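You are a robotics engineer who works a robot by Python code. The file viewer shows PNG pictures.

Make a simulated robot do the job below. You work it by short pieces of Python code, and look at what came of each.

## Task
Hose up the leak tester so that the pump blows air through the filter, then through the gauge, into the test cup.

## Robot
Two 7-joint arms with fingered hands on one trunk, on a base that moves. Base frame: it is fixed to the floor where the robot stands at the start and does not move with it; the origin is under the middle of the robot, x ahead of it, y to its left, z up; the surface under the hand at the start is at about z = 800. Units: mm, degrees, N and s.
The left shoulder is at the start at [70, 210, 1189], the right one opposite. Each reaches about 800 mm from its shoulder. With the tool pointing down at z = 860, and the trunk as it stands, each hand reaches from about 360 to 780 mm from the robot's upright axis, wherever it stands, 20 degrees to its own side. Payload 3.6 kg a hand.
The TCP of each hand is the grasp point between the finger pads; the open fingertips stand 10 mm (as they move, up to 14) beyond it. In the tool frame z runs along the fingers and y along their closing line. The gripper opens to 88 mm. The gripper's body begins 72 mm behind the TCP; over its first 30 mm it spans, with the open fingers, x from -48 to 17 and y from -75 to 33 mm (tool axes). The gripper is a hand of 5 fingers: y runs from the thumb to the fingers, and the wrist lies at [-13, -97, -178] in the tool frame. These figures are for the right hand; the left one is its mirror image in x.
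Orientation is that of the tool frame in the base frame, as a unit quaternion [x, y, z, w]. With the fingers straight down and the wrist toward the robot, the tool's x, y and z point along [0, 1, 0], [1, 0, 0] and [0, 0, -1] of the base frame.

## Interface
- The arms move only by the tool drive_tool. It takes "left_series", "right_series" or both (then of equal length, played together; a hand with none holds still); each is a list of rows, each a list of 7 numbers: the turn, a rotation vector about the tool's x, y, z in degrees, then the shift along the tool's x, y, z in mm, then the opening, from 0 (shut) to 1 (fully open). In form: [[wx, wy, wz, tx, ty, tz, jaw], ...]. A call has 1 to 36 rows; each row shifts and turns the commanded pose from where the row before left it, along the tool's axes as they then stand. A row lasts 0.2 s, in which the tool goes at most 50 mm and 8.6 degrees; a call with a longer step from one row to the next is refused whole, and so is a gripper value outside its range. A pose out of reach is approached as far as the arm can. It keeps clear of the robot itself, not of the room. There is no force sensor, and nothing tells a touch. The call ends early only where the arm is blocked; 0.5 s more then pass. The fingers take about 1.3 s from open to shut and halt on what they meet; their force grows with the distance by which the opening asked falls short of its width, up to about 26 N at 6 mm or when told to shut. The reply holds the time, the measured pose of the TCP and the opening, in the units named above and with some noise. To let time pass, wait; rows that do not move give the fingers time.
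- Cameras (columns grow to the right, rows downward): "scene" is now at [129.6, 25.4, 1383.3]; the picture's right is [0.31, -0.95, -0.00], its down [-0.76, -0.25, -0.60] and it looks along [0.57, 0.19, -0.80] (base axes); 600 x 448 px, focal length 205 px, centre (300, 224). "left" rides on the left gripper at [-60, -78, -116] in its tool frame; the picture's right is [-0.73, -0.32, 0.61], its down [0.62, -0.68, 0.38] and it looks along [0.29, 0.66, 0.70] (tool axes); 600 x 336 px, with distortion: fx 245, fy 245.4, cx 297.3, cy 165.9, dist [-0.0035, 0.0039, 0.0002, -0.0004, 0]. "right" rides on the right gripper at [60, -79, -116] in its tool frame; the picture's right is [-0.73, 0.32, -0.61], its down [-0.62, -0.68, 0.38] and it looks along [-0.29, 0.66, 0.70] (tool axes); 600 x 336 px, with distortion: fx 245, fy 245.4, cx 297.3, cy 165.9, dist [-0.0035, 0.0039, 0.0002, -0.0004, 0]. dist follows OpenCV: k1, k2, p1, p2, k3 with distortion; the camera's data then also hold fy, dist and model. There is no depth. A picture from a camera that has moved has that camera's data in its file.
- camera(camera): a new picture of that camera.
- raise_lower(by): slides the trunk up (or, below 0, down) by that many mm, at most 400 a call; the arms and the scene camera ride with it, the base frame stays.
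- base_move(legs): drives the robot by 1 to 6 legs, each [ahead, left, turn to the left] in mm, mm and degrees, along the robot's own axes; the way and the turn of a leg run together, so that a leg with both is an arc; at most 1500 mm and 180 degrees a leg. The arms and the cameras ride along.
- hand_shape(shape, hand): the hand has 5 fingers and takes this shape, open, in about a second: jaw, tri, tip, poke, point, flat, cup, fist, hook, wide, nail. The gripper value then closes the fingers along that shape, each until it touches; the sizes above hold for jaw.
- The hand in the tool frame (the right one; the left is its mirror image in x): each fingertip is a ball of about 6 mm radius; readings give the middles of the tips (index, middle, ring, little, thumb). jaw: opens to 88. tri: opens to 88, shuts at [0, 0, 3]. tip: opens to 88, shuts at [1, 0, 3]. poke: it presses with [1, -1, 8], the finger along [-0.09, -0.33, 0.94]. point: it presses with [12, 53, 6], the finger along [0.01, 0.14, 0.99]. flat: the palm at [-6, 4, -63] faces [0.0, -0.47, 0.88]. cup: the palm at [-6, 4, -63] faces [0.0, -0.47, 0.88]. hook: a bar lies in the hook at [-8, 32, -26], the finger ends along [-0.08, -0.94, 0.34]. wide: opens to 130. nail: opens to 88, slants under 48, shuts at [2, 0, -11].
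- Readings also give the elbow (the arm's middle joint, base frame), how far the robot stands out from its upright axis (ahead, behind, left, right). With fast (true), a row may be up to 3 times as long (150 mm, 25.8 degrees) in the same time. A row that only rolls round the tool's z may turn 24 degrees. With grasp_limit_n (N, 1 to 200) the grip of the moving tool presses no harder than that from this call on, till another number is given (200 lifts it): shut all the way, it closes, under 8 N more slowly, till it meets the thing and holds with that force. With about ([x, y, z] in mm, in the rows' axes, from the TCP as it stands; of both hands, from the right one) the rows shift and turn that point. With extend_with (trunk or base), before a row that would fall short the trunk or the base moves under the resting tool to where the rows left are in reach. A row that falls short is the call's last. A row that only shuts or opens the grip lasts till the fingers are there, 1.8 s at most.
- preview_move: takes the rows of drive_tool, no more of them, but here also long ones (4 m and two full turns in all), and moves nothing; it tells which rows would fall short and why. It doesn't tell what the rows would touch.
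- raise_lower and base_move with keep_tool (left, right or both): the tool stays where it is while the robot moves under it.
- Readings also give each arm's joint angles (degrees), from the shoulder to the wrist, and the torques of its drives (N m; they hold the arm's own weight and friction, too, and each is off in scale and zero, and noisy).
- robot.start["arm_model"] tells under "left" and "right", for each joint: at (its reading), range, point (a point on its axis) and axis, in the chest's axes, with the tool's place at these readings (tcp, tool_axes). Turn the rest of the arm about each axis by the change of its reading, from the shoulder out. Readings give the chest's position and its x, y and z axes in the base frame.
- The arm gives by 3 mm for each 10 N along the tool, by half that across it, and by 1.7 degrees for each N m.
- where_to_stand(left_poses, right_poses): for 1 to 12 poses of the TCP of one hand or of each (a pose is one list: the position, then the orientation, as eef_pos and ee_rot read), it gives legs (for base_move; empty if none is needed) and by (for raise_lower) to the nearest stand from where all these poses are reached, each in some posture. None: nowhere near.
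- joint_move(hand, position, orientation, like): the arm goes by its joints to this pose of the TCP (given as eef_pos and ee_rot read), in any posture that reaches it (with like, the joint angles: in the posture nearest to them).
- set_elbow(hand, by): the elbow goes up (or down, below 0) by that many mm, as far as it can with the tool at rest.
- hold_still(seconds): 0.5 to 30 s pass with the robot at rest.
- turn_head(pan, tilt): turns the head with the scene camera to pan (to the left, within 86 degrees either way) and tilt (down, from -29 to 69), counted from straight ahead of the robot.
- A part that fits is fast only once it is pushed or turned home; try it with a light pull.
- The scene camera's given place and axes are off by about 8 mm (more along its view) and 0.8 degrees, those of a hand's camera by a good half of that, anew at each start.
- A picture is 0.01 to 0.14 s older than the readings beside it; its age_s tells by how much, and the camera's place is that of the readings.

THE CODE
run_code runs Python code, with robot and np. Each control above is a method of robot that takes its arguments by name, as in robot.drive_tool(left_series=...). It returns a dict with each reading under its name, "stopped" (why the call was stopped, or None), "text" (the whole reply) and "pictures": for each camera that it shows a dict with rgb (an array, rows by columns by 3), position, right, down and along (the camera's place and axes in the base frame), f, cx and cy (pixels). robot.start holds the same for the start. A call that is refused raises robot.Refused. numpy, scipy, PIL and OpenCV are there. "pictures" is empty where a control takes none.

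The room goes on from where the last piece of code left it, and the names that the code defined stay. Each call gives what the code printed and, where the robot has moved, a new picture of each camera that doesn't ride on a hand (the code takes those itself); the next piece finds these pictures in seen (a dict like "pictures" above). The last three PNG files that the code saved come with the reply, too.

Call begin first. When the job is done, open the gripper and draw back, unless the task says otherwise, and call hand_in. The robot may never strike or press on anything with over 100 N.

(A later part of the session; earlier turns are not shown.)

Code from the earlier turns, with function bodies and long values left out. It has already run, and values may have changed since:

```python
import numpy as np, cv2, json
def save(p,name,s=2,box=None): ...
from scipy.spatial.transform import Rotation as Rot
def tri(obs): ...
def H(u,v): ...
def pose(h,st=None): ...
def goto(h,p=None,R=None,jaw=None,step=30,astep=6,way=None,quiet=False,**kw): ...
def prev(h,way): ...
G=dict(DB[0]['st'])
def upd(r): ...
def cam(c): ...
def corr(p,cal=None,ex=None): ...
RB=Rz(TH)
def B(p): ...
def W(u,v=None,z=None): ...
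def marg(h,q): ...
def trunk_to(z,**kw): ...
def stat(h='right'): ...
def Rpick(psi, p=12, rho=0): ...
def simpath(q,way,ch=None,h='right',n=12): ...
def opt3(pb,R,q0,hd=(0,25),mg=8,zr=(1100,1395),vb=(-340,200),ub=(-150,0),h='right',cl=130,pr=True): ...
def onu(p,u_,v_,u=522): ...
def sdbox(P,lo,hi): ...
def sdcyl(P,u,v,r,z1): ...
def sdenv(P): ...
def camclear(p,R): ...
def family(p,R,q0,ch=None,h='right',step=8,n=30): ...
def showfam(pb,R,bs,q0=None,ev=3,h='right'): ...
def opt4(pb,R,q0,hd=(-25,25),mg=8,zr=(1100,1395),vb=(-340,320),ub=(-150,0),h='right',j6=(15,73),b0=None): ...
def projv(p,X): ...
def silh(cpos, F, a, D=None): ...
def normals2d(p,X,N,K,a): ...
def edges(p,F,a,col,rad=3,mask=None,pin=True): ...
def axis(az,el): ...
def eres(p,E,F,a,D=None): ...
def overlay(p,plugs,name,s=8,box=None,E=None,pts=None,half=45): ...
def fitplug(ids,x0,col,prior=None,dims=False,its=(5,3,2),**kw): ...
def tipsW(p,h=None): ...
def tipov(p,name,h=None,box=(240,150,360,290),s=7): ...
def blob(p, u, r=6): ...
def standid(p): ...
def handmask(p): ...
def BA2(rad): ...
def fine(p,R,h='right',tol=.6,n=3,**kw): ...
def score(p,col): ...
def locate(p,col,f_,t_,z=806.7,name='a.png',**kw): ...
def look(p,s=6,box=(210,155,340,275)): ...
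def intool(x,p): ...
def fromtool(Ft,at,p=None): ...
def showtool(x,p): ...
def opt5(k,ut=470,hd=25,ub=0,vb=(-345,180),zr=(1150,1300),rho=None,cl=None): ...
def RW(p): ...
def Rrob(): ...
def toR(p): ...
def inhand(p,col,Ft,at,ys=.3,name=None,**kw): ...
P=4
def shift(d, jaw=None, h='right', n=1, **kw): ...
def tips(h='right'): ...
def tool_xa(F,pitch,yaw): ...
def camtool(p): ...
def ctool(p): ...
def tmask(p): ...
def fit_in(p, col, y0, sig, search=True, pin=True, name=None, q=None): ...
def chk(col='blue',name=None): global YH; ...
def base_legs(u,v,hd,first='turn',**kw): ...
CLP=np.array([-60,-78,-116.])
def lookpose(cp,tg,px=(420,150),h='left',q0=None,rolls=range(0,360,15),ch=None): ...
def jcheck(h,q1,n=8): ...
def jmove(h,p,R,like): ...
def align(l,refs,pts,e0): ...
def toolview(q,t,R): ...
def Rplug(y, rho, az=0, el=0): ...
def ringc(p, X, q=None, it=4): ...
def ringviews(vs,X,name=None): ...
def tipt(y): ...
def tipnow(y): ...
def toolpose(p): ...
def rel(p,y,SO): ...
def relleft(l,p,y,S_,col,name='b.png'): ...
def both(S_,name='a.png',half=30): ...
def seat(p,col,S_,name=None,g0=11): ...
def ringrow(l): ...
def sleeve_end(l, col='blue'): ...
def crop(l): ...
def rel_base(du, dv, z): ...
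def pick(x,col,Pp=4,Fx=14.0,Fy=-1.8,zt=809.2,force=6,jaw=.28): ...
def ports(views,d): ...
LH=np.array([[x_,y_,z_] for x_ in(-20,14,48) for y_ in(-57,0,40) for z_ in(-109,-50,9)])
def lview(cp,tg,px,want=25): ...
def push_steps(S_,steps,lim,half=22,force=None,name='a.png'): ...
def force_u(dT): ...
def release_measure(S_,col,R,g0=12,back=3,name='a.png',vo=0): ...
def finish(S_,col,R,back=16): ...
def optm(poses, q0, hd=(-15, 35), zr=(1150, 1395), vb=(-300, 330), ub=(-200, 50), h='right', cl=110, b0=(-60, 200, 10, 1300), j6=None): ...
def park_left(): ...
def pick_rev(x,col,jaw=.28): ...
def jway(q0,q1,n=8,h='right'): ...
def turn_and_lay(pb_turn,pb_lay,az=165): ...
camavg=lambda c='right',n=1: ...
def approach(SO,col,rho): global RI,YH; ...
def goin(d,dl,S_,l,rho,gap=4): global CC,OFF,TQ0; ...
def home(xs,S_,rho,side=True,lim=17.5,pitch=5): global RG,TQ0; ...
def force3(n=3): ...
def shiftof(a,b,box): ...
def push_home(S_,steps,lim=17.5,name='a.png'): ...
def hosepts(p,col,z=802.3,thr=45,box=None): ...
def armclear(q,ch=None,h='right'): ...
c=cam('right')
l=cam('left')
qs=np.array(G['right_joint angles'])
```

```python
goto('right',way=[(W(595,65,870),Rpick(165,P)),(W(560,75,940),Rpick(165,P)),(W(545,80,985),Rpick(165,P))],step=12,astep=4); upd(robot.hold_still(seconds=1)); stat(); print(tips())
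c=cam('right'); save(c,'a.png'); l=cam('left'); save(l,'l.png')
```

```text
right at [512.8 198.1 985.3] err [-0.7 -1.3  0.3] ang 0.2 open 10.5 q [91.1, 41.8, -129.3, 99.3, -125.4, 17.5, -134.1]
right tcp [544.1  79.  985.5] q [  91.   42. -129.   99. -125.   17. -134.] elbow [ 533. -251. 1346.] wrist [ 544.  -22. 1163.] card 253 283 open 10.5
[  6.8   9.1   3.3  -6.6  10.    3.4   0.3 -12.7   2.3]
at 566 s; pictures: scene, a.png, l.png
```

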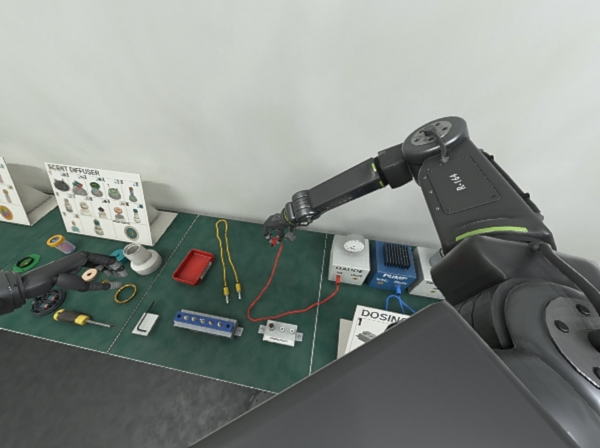

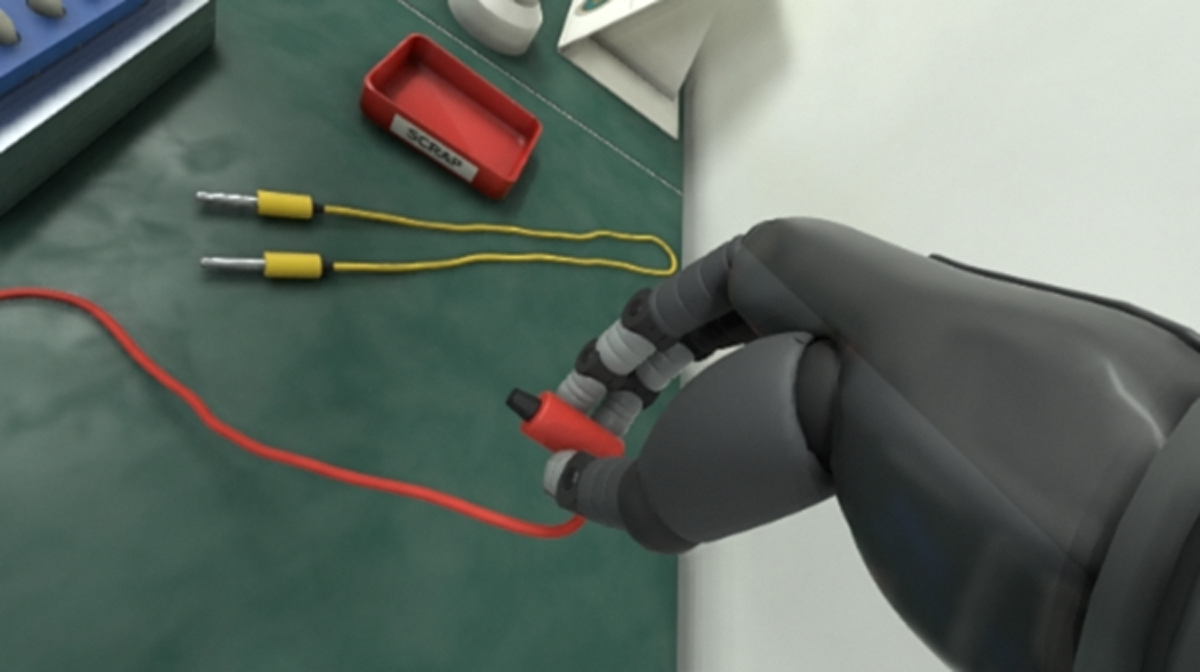

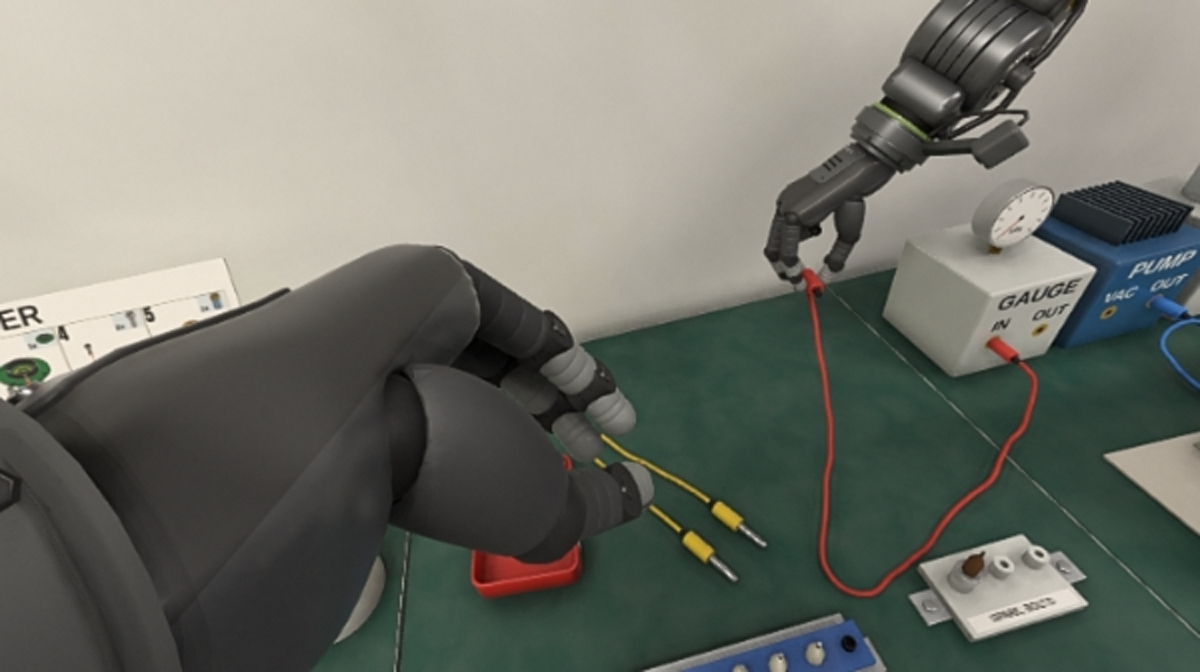

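```python
print(lview([500,260,990],np.array([548,79,975.]),(420,150)))
l=cam('left'); save(l,'l.png'); qq=corr(l); c_=projv(qq,W(548,79,980)).round().astype(int); save(l,'a.png',8,(c_[0]-60,c_[1]-50,c_[0]+60,c_[1]+60))
```

```text
False
at 566 s; pictures: l.png, a.png
```

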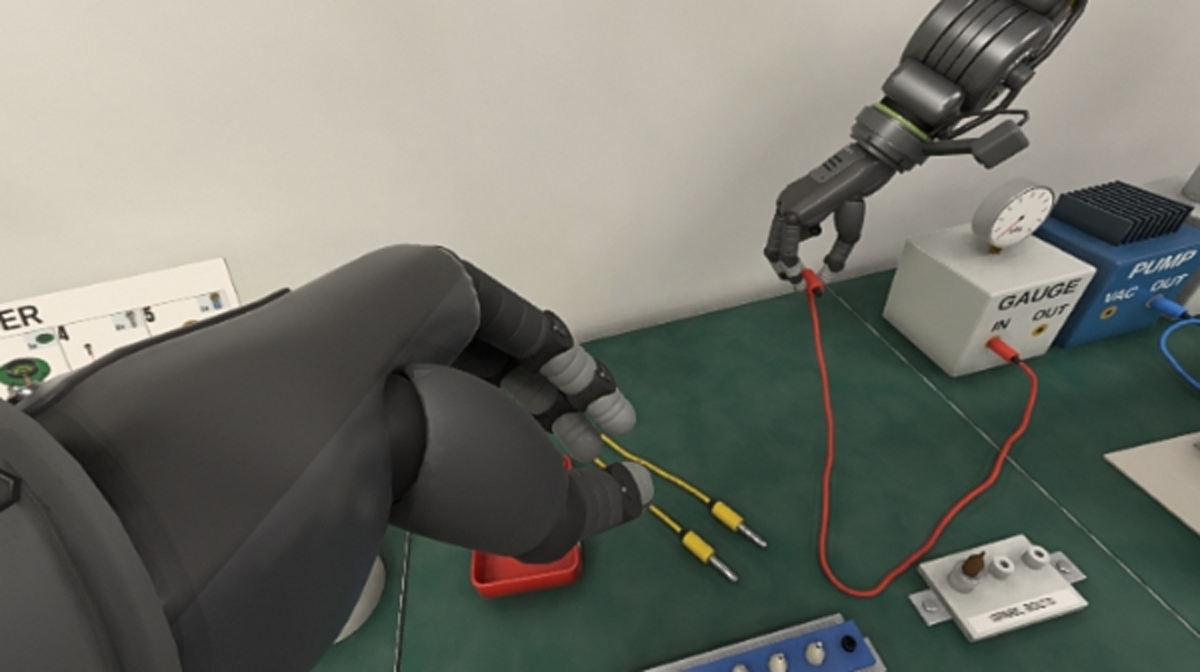

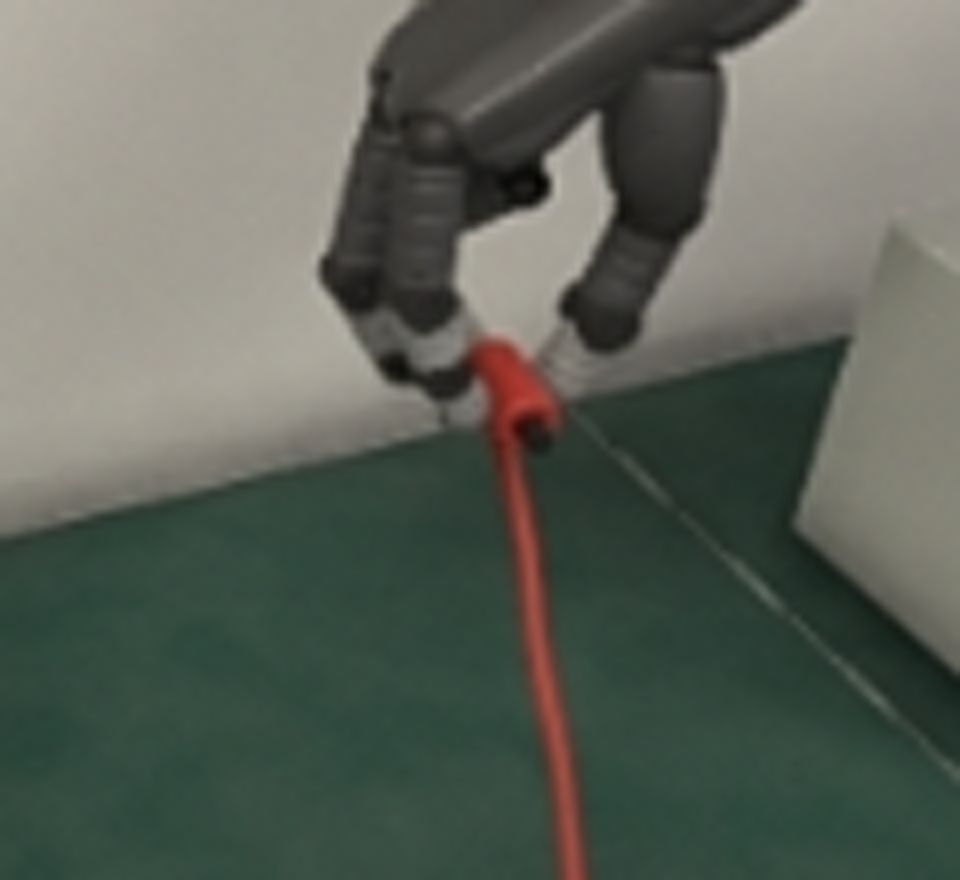

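```python
stat('left'); tg=np.array([548,79,978.])
for cp in [(470,270,1040),(440,250,1060),(500,280,1060),(420,230,1020),(480,260,1100)]:
    out=lookpose(cp,tg,px=(450,150),q0=np.array([22,14,-42,74,76,-52,4.]),rolls=range(0,360,15))
    for o in out[:3]:
        Pb=(LH@o[3].T+o[2]); d=np.linalg.norm(Pb-W(tg),axis=1).min()
        print(cp,round(o[0]),round(o[1]),B(o[2]).round(),'minz',Pb[:,2].min().round(),'d',round(d),o[4].round())
```

```text
left tcp [ 285.5  321.1 1152.6] q [ 26.  75. -34. 116. 110. -44.  -0.] elbow [-131.  384. 1285.] wrist [ 159.  418. 1278.] card 652 543 open 7.4
(470, 270, 1040) 75 6 [467. 161. 934.] minz 872.0 d 103 [ 41.   5. -37.  34.  89. -75.  28.]
(470, 270, 1040) 89 2 [452. 151. 947.] minz 888.0 d 103 [ 37.   8. -37.  46.  88. -79.  49.]
(470, 270, 1040) 103 0 [442. 141. 964.] minz 905.0 d 103 [ 35.  12. -40.  54.  91. -81.  68.]
(440, 250, 1060) 17 24 [532. 201. 950.] minz 901.0 d 105 [ 43.   3. -32.  34.  95. -57. -35.]
(440, 250, 1060) 19 22 [549. 204. 964.] minz 909.0 d 105 [ 47.   1. -30.  28.  98. -59. -54.]
(440, 250, 1060) 27 24 [514. 194. 939.] minz 890.0 d 105 [ 39.   6. -34.  42.  90. -57. -15.]
(500, 280, 1060) 112 0 [445. 155. 993.] minz 944.0 d 108 [ 53.  16. -72.  47. 117. -81.  76.]
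(500, 280, 1060) 126 0 [ 444.  147. 1013.] minz 959.0 d 108 [ 56.  18. -78.  53. 125. -81.  92.]
(420, 230, 1020) 23 23 [537. 185. 934.] minz 874.0 d 93 [ 37.   0. -24.  31. 105. -53. -54.]
(420, 230, 1020) 26 22 [550. 191. 951.] minz 887.0 d 93 [ 39.  -1. -22.  29. 107. -56. -70.]
(420, 230, 1020) 29 25 [522. 175. 921.] minz 870.0 d 93 [ 34.   2. -27.  36. 102. -52. -35.]
(480, 260, 1100) 32 13 [516. 208. 962.] minz 908.0 d 113 [ 51.   3. -40.  30.  83. -68.  -6.]
(480, 260, 1100) 45 10 [495. 201. 961.] minz 902.0 d 113 [ 46.   7. -41.  43.  79. -71.  15.]
(480, 260, 1100) 59 6 [475. 191. 965.] minz 904.0 d 113 [ 43.  11. -41.  52.  77. -75.  35.]
at 566 s; pictures: none, as the robot has not moved
```

```python
o=lookpose((440,250,1060),tg,px=(450,150),q0=np.array([22,14,-42,74,76,-52,4.]),rolls=range(0,360,15))[0]
way=[(o[2]+W(-40,50,90),o[3]),(o[2],o[3])]; t=prev('left',way); print(t[:40])
if 'every row' in t: goto('left',way=way,step=40,quiet=True)
stat('left'); upd(robot.hold_still(seconds=.5))
l=cam('left'); save(l,'l.png'); qq=corr(l); c_=projv(qq,W(548,79,975)).round().astype(int); save(l,'a.png',8,(c_[0]-60,c_[1]-50,c_[0]+60,c_[1]+60))
```

```text
every row is in reach
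left fingertips at
left tcp [534.5 198.8 947.3] q [ 45.   6. -42.  35. 105. -54. -36.] elbow [ 167.  248. 1154.] wrist [ 420.  340. 1039.] card 460 464 open 7.4
at 569 s; pictures: scene, l.png, a.png
```

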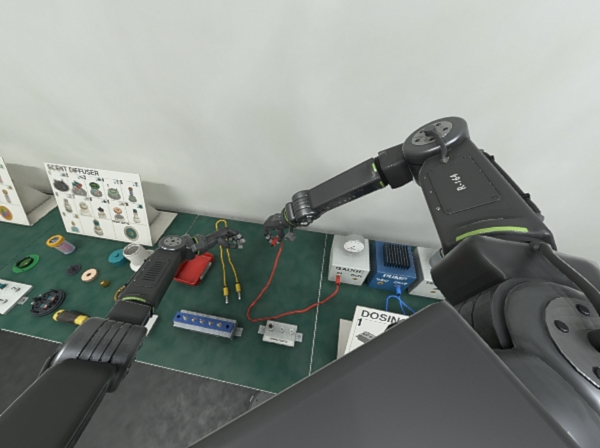

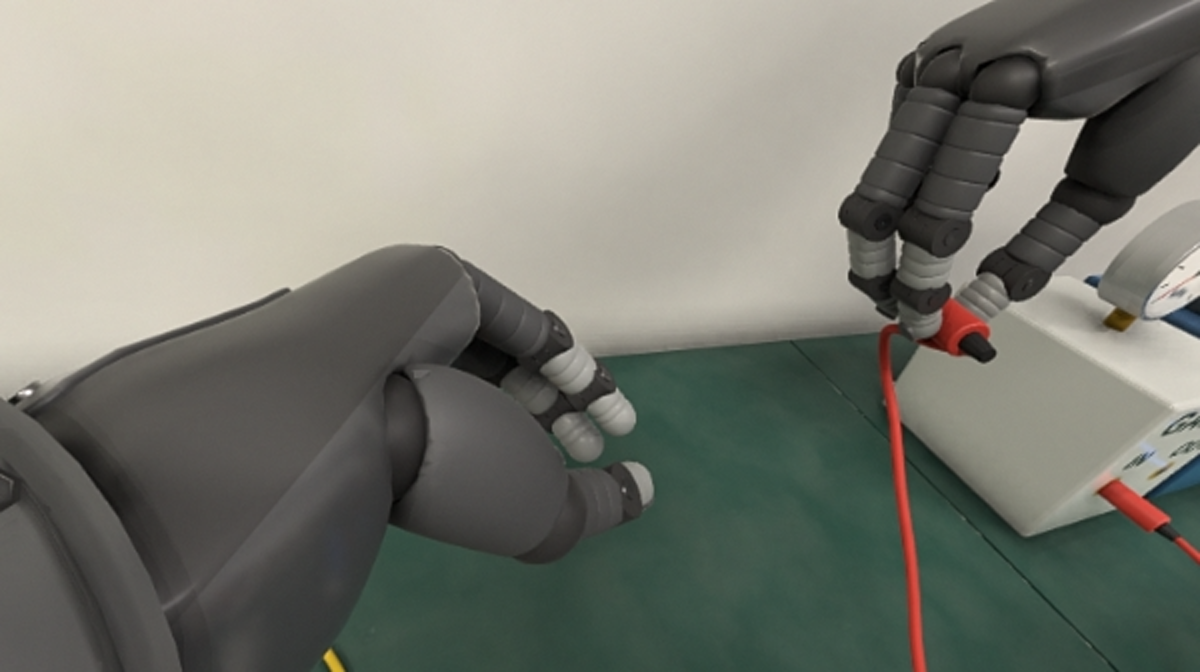

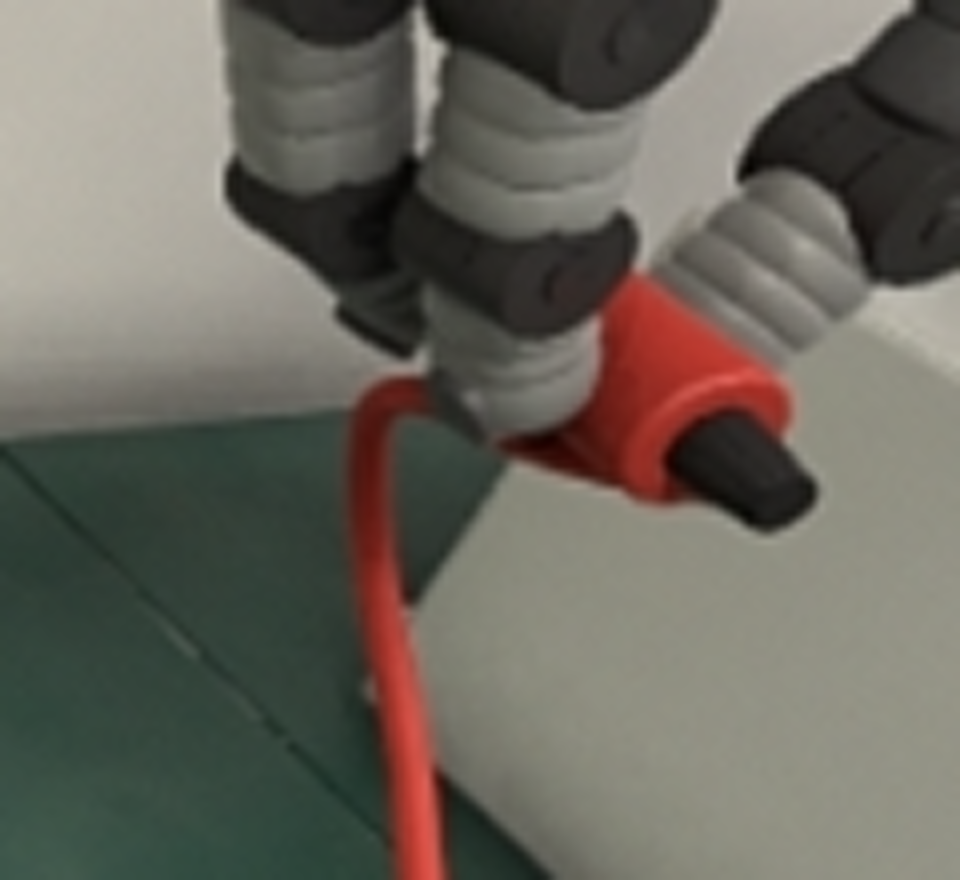

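```python
c=cam('right'); s=cam('scene'); save(c,'a.png'); save(s,'s.png',8,(230,215,330,325))
def curve(p,col,poly,n=40,rad=4):
    sc=score(p,col)[0].astype(float); poly=np.array([H(*q) for q in poly],float); d=np.r_[0,np.cumsum(np.linalg.norm(np.diff(poly,axis=0),axis=1))]; out=[]
    from scipy.ndimage import map_coordinates as mc
    for t in np.linspace(0,d[-1],n):
        q=np.array([np.interp(t,d,poly[:,k]) for k in(0,1)]); i=min(np.searchsorted(d,t,'right')-1,len(poly)-2); e=poly[i+1]-poly[i]; e/=np.linalg.norm(e); nn=np.array([-e[1],e[0]])
        ts=np.linspace(-rad,rad,33); pts=q+ts[:,None]*nn; w=np.clip(mc(sc,[pts[:,1],pts[:,0]],order=1)-30,0,None)
        out.append(q+nn*(w@ts/w.sum()) if w.sum()>0 else q)
    return np.array(out)
def match(p1,c1,p2,c2):
    q1,q2=corr(p1),corr(p2); out=[]
    for a_ in c1:
        best=min((tri([(q1,*a_),(q2,*b_)]) for b_ in c2),key=lambda r:np.max(r[1])); out.append(np.r_[B(best[0]),np.max(best[1])])
    return np.array(out)
cl=curve(l,'red',[(885,340),(885,370),(893,420),(905,520),(918,660)],8)
cr=curve(c,'red',[(580,520),(550,533),(520,528),(420,493),(340,476),(260,452),(215,425)],150)
print(match(l,cl,c,cr))
```

```text
[[565.9  62.1 955.2   0. ]
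 [555.   59.3 938.1   0.1]
 [539.4  63.4 927.    0.2]
 [525.6  67.8 915.5   0.1]
 [512.7  70.4 904.1   0.1]
 [500.2  72.7 893.    0.2]
 [488.1  76.  882.    0. ]
 [476.8  79.1 871.6   0.2]]
at 569 s; pictures: a.png, s.png
```

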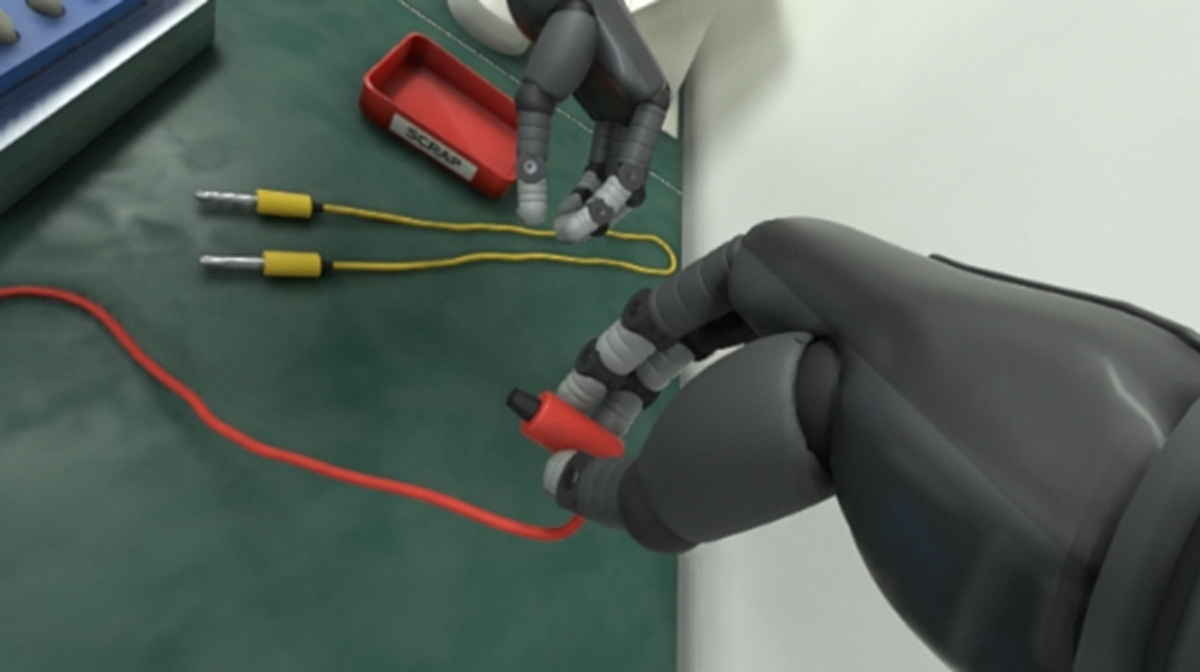

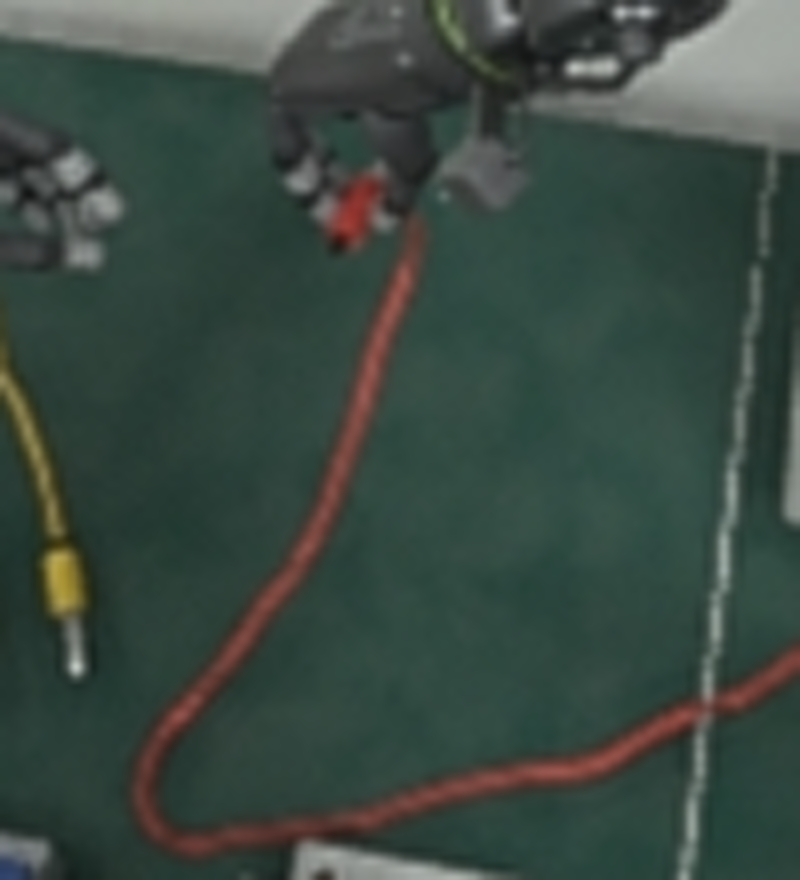

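```python
def Rxz(xd,z0):
    xd=np.array(xd,float); xd/=np.linalg.norm(xd); z=np.array(z0,float); z-=z@xd*xd; z/=np.linalg.norm(z); return RB@np.array([xd,np.cross(z,xd),z]).T
ql=np.array(G['left_joint angles']); print(np.array(G['left_fingertips']))
PH=np.array([513,70.3,904.])
t,R=pose('right'); COL=B(t+R@[22,-1,3]); print('collar',COL,B(R[:,0]))
for z0 in [(0.3,-.9,-.3),(0.1,-1,0),(0.4,-.8,-.5)]:
    R1=Rxz((-.74,.15,-.65),z0); dd=np.array([-.92,.25,-.3]); dd/=np.linalg.norm(dd); R2=Rxz(dd,B(R1[:,2]))
    way=[(W(PH)-45*R1[:,2],R1),(W(PH),R1),(W(COL+130*dd),R2)]
    out,ok=simpath(ql,way,h='left'); print(z0,ok,[(q.round(),round(marg('left',q))) for q in out[11::12]],prev('left',way)[:30])
    Pb=(LH@R1.T+W(PH))@RB; print('  minz',Pb[:,2].min().round(),'cam',B(W(PH)+R1@CLP).round(),'wrist',B(W(PH)+R1@[13,-97,-178]).round())
```

```text
[[ -4.8  10.5   2.6]
 [  8.9  10.4   4.1]
 [ 23.2  10.3  -0.4]
 [ 35.8  11.7 -10.1]
 [ -0.3 -10.7   3.1]]
collar [525.   82.7 983.9] [-1.   0.3  0.1]
(0.3, -0.9, -0.3) True [(array([ 40.,  14., -65.,  66.,  73., -42.,  65.]), 37), (array([ 38.,   9., -67.,  62.,  70., -38.,  67.]), 32), (array([ 43.,  25., -70.,  88.,  69., -67.,  88.]), 14)] every row is in reach
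left fin
  minz 844.0 cam [ 486.  131. 1041.] wrist [ 408.  190. 1031.]
(0.1, -1, 0) False [] left hand would fall short: ro
  minz 842.0 cam [ 514.  170. 1018.] wrist [451. 241. 994.]
(0.4, -0.8, -0.5) True [(array([ 31.,  15., -58.,  81.,  39., -47.,  90.]), 34), (array([ 30.,   8., -60.,  73.,  35., -43.,  91.]), 31), (array([ 34.,  22., -60.,  97.,  45., -77.,  96.]), 4)] every row is in reach
left fin
  minz 847.0 cam [ 474.  102. 1048.] wrist [ 389.  149. 1044.]
at 569 s; pictures: scene
```

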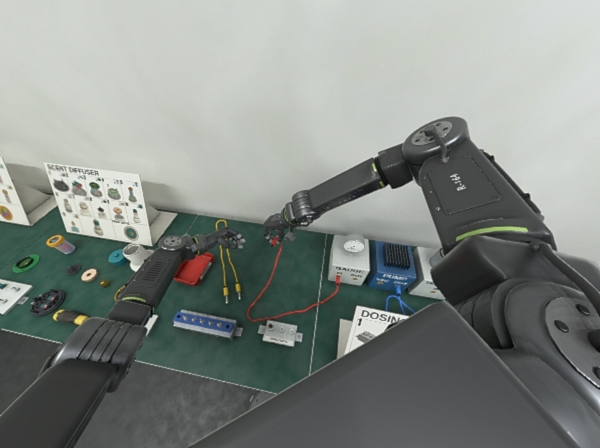

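```python
PH=np.array([497,73.5,890.]); R1=Rxz((-.73,.17,-.66),(0.25,-.92,-.22))
way=[(W(505,185,925),Rot.from_rotvec(Rot.from_matrix(R1@pose('left')[1].T).as_rotvec()*.6).as_matrix()@pose('left')[1]),(W(PH)-45*R1[:,2],R1)]
t_=prev('left',way); print(t_[:40], B(W(PH)+R1@CLP), ((LH@R1.T+W(PH))@RB)[:,2].min())
assert 'every row' in t_
goto('left',way=way,jaw=.35,step=20,quiet=True); upd(robot.hold_still(seconds=.5)); stat('left')
l=cam('left'); c=cam('right'); save(l,'l.png'); save(c,'a.png')
```

```text
every row is in reach
left fingertips at [ 475.3  144.1 1023. ] 828.7372013589488
left tcp [490.2 116.4 905.9] q [ 40.  15. -66.  61.  87. -42.  51.] elbow [ 121.  265. 1133.] wrist [ 394.  249. 1028.] card 421 489 open 29.4
at 572 s; pictures: scene, l.png, a.png
```

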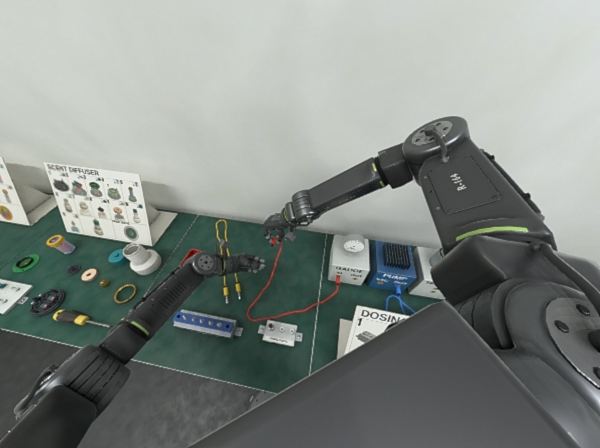

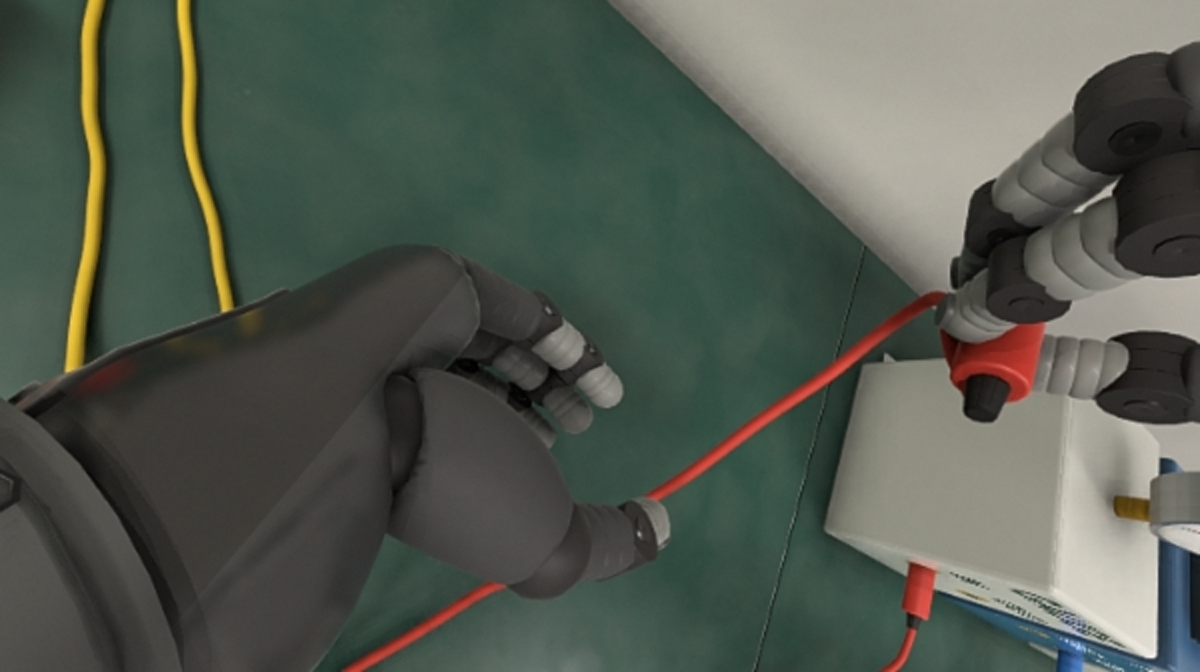

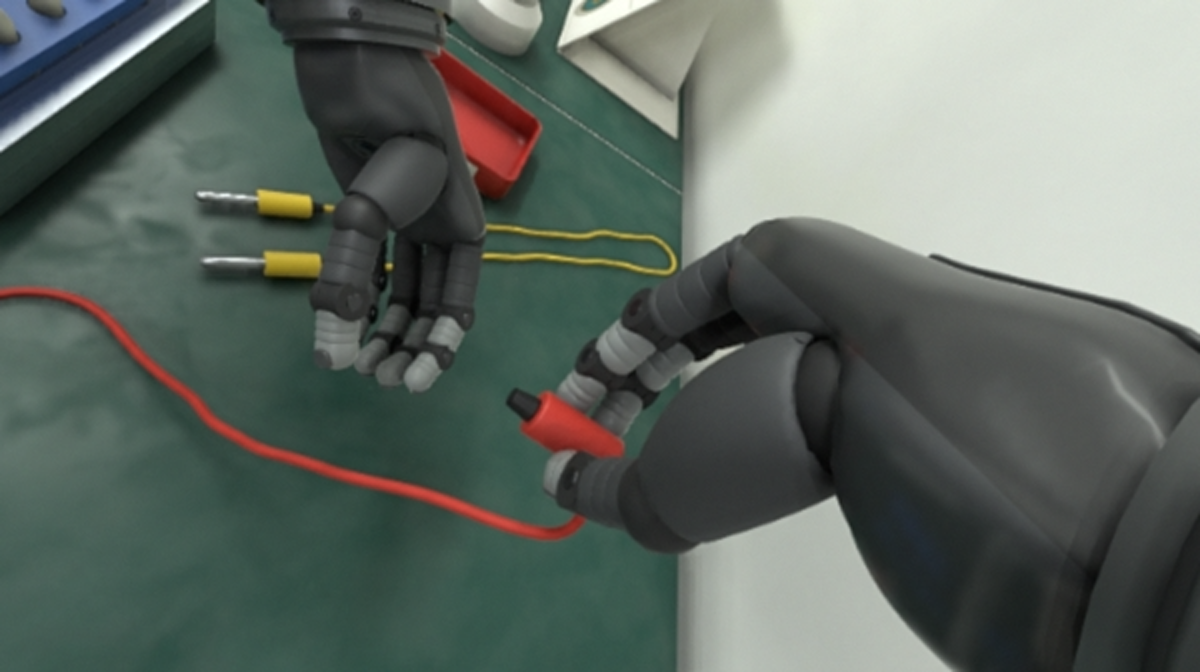

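```python
goto('left',W(PH)+1*R1[:,2],R1,step=10,quiet=True); upd(robot.hold_still(seconds=.5)); stat('left')
l=cam('left'); c=cam('right'); save(l,'l.png'); save(c,'a.png')
```

```text
left tcp [497.4  72.4 890.8] q [ 38.   9. -68.  58.  83. -39.  53.] elbow [ 133.  239. 1124.] wrist [ 401.  203. 1012.] card 380 462 open 29.4
at 575 s; pictures: scene, l.png, a.png
```

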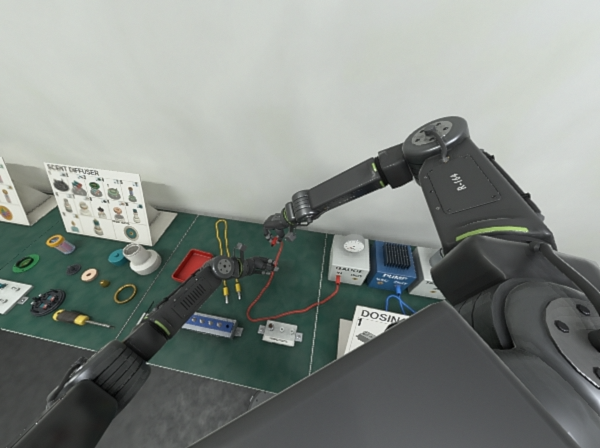

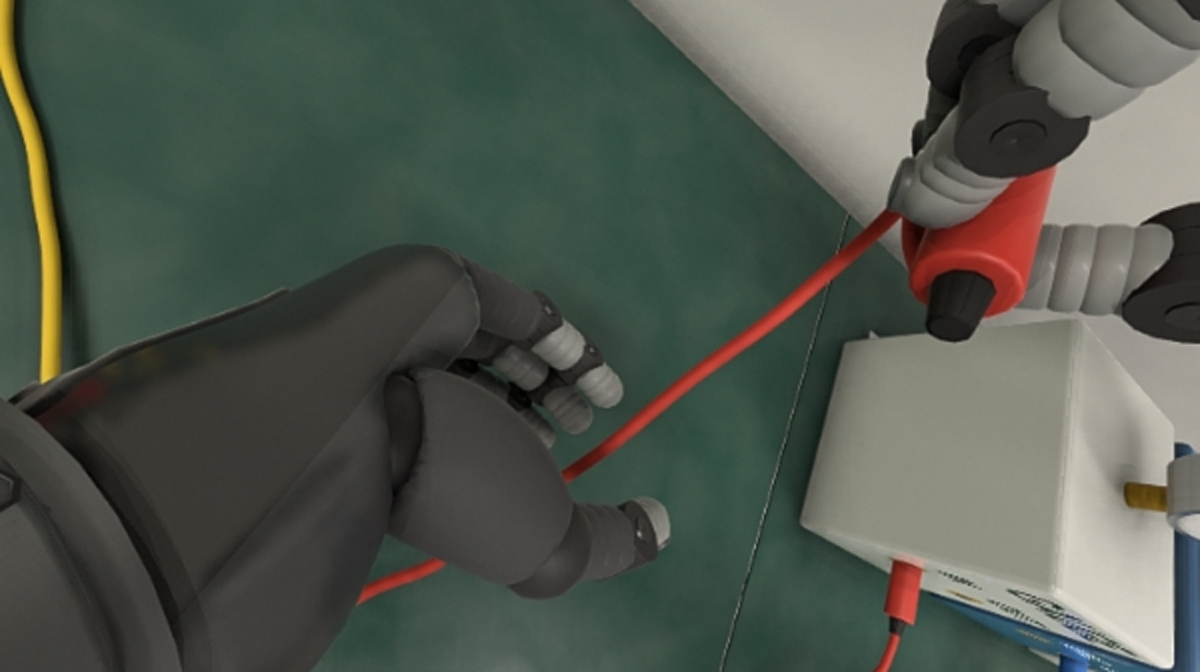

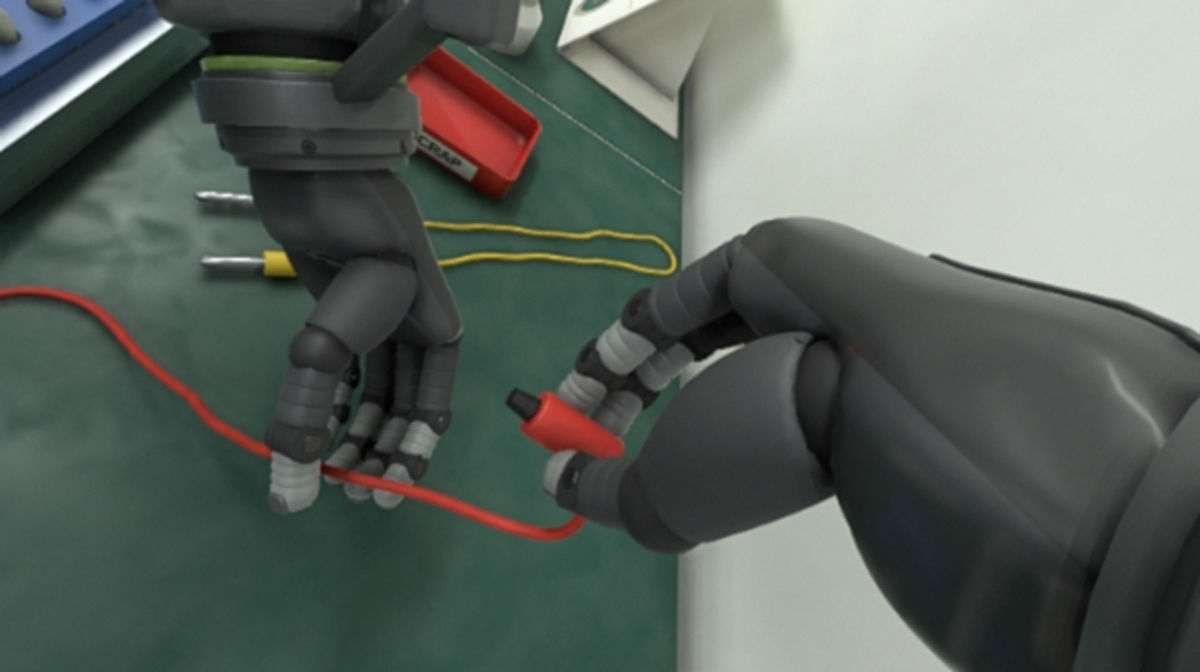

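```python
shift([0,0,0],jaw=0,h='left',n=2,grasp_limit_n=1.5); print(G['left_opening'],tips('left'),G['right_opening'])
dd=np.array([-.92,.25,-.3]); dd/=np.linalg.norm(dd); R2=Rxz(dd,B(R1[:,2]))
def Ri(Ra,Rb,f): return Rot.from_rotvec(Rot.from_matrix(Rb@Ra.T).as_rotvec()*f).as_matrix()@Ra
goto('left',way=[(W(445,90,900),Ri(R1,R2,.4)),(W(COL+125*dd),R2)],step=10,astep=3,quiet=True); upd(robot.hold_still(seconds=.5)); stat('left'); print(G['left_opening'],G['right_opening'],tips())
l=cam('left'); c=cam('right'); save(l,'l.png'); save(c,'a.png')
```

```text
0.0 [-6.2  4.7  4.6  9.6  1.8  4.6  0.1 -7.5  3.6] 10.5
left tcp [410.  113.3 946.3] q [ 47.  25. -74.  83.  79. -64.  83.] elbow [ 104.  316. 1167.] wrist [ 379.  237. 1105.] card 410 526 open 0.0
0.0 10.5 [  6.8   9.1   3.3  -6.6  10.    3.4   0.3 -12.7   2.3]
at 580 s; pictures: scene, l.png, a.png
```

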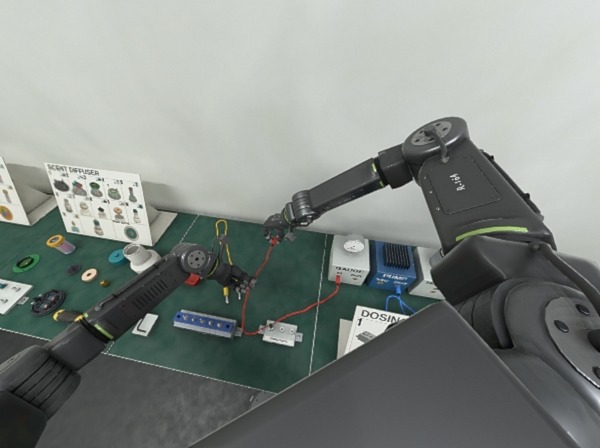

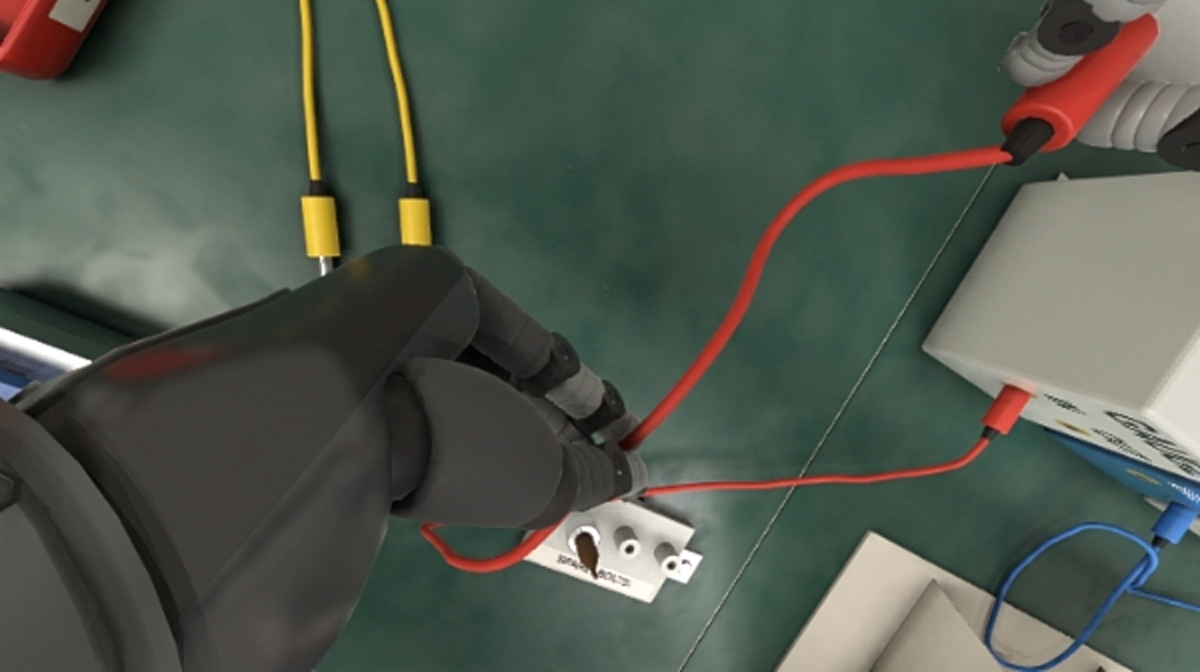

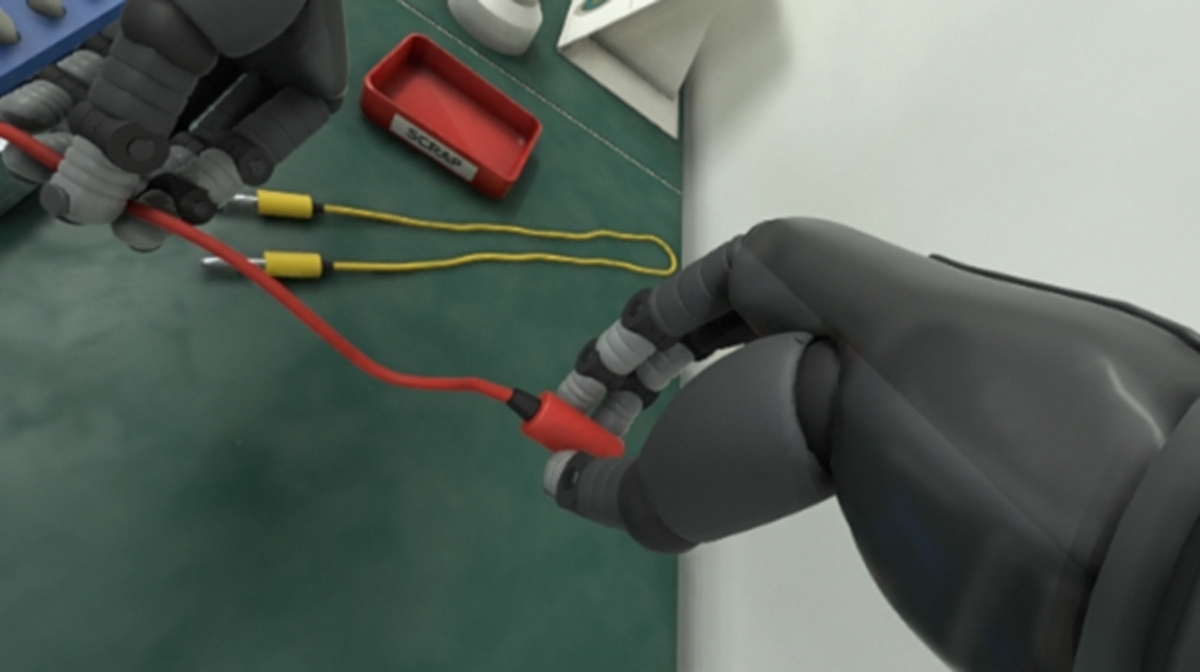

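```python
shift(22*np.array([-.96,.25,-.1]),h='left',n=5); upd(robot.hold_still(seconds=.5)); stat('left'); print(G['left_opening'],G['right_opening'],tips())
l=cam('left'); c=cam('right'); s=cam('scene'); save(l,'l.png'); save(c,'a.png'); save(s,'s.png',6,(200,220,360,360))
```

```text
left tcp [388.  119.8 943.4] q [ 45.  28. -74.  87.  78. -64.  84.] elbow [  84.  326. 1166.] wrist [ 357.  243. 1103.] card 414 533 open 0.0
0.0 10.5 [  6.8   9.1   3.3  -6.6  10.    3.4   0.3 -12.7   2.3]
at 582 s; pictures: scene, l.png, a.png, s.png
```

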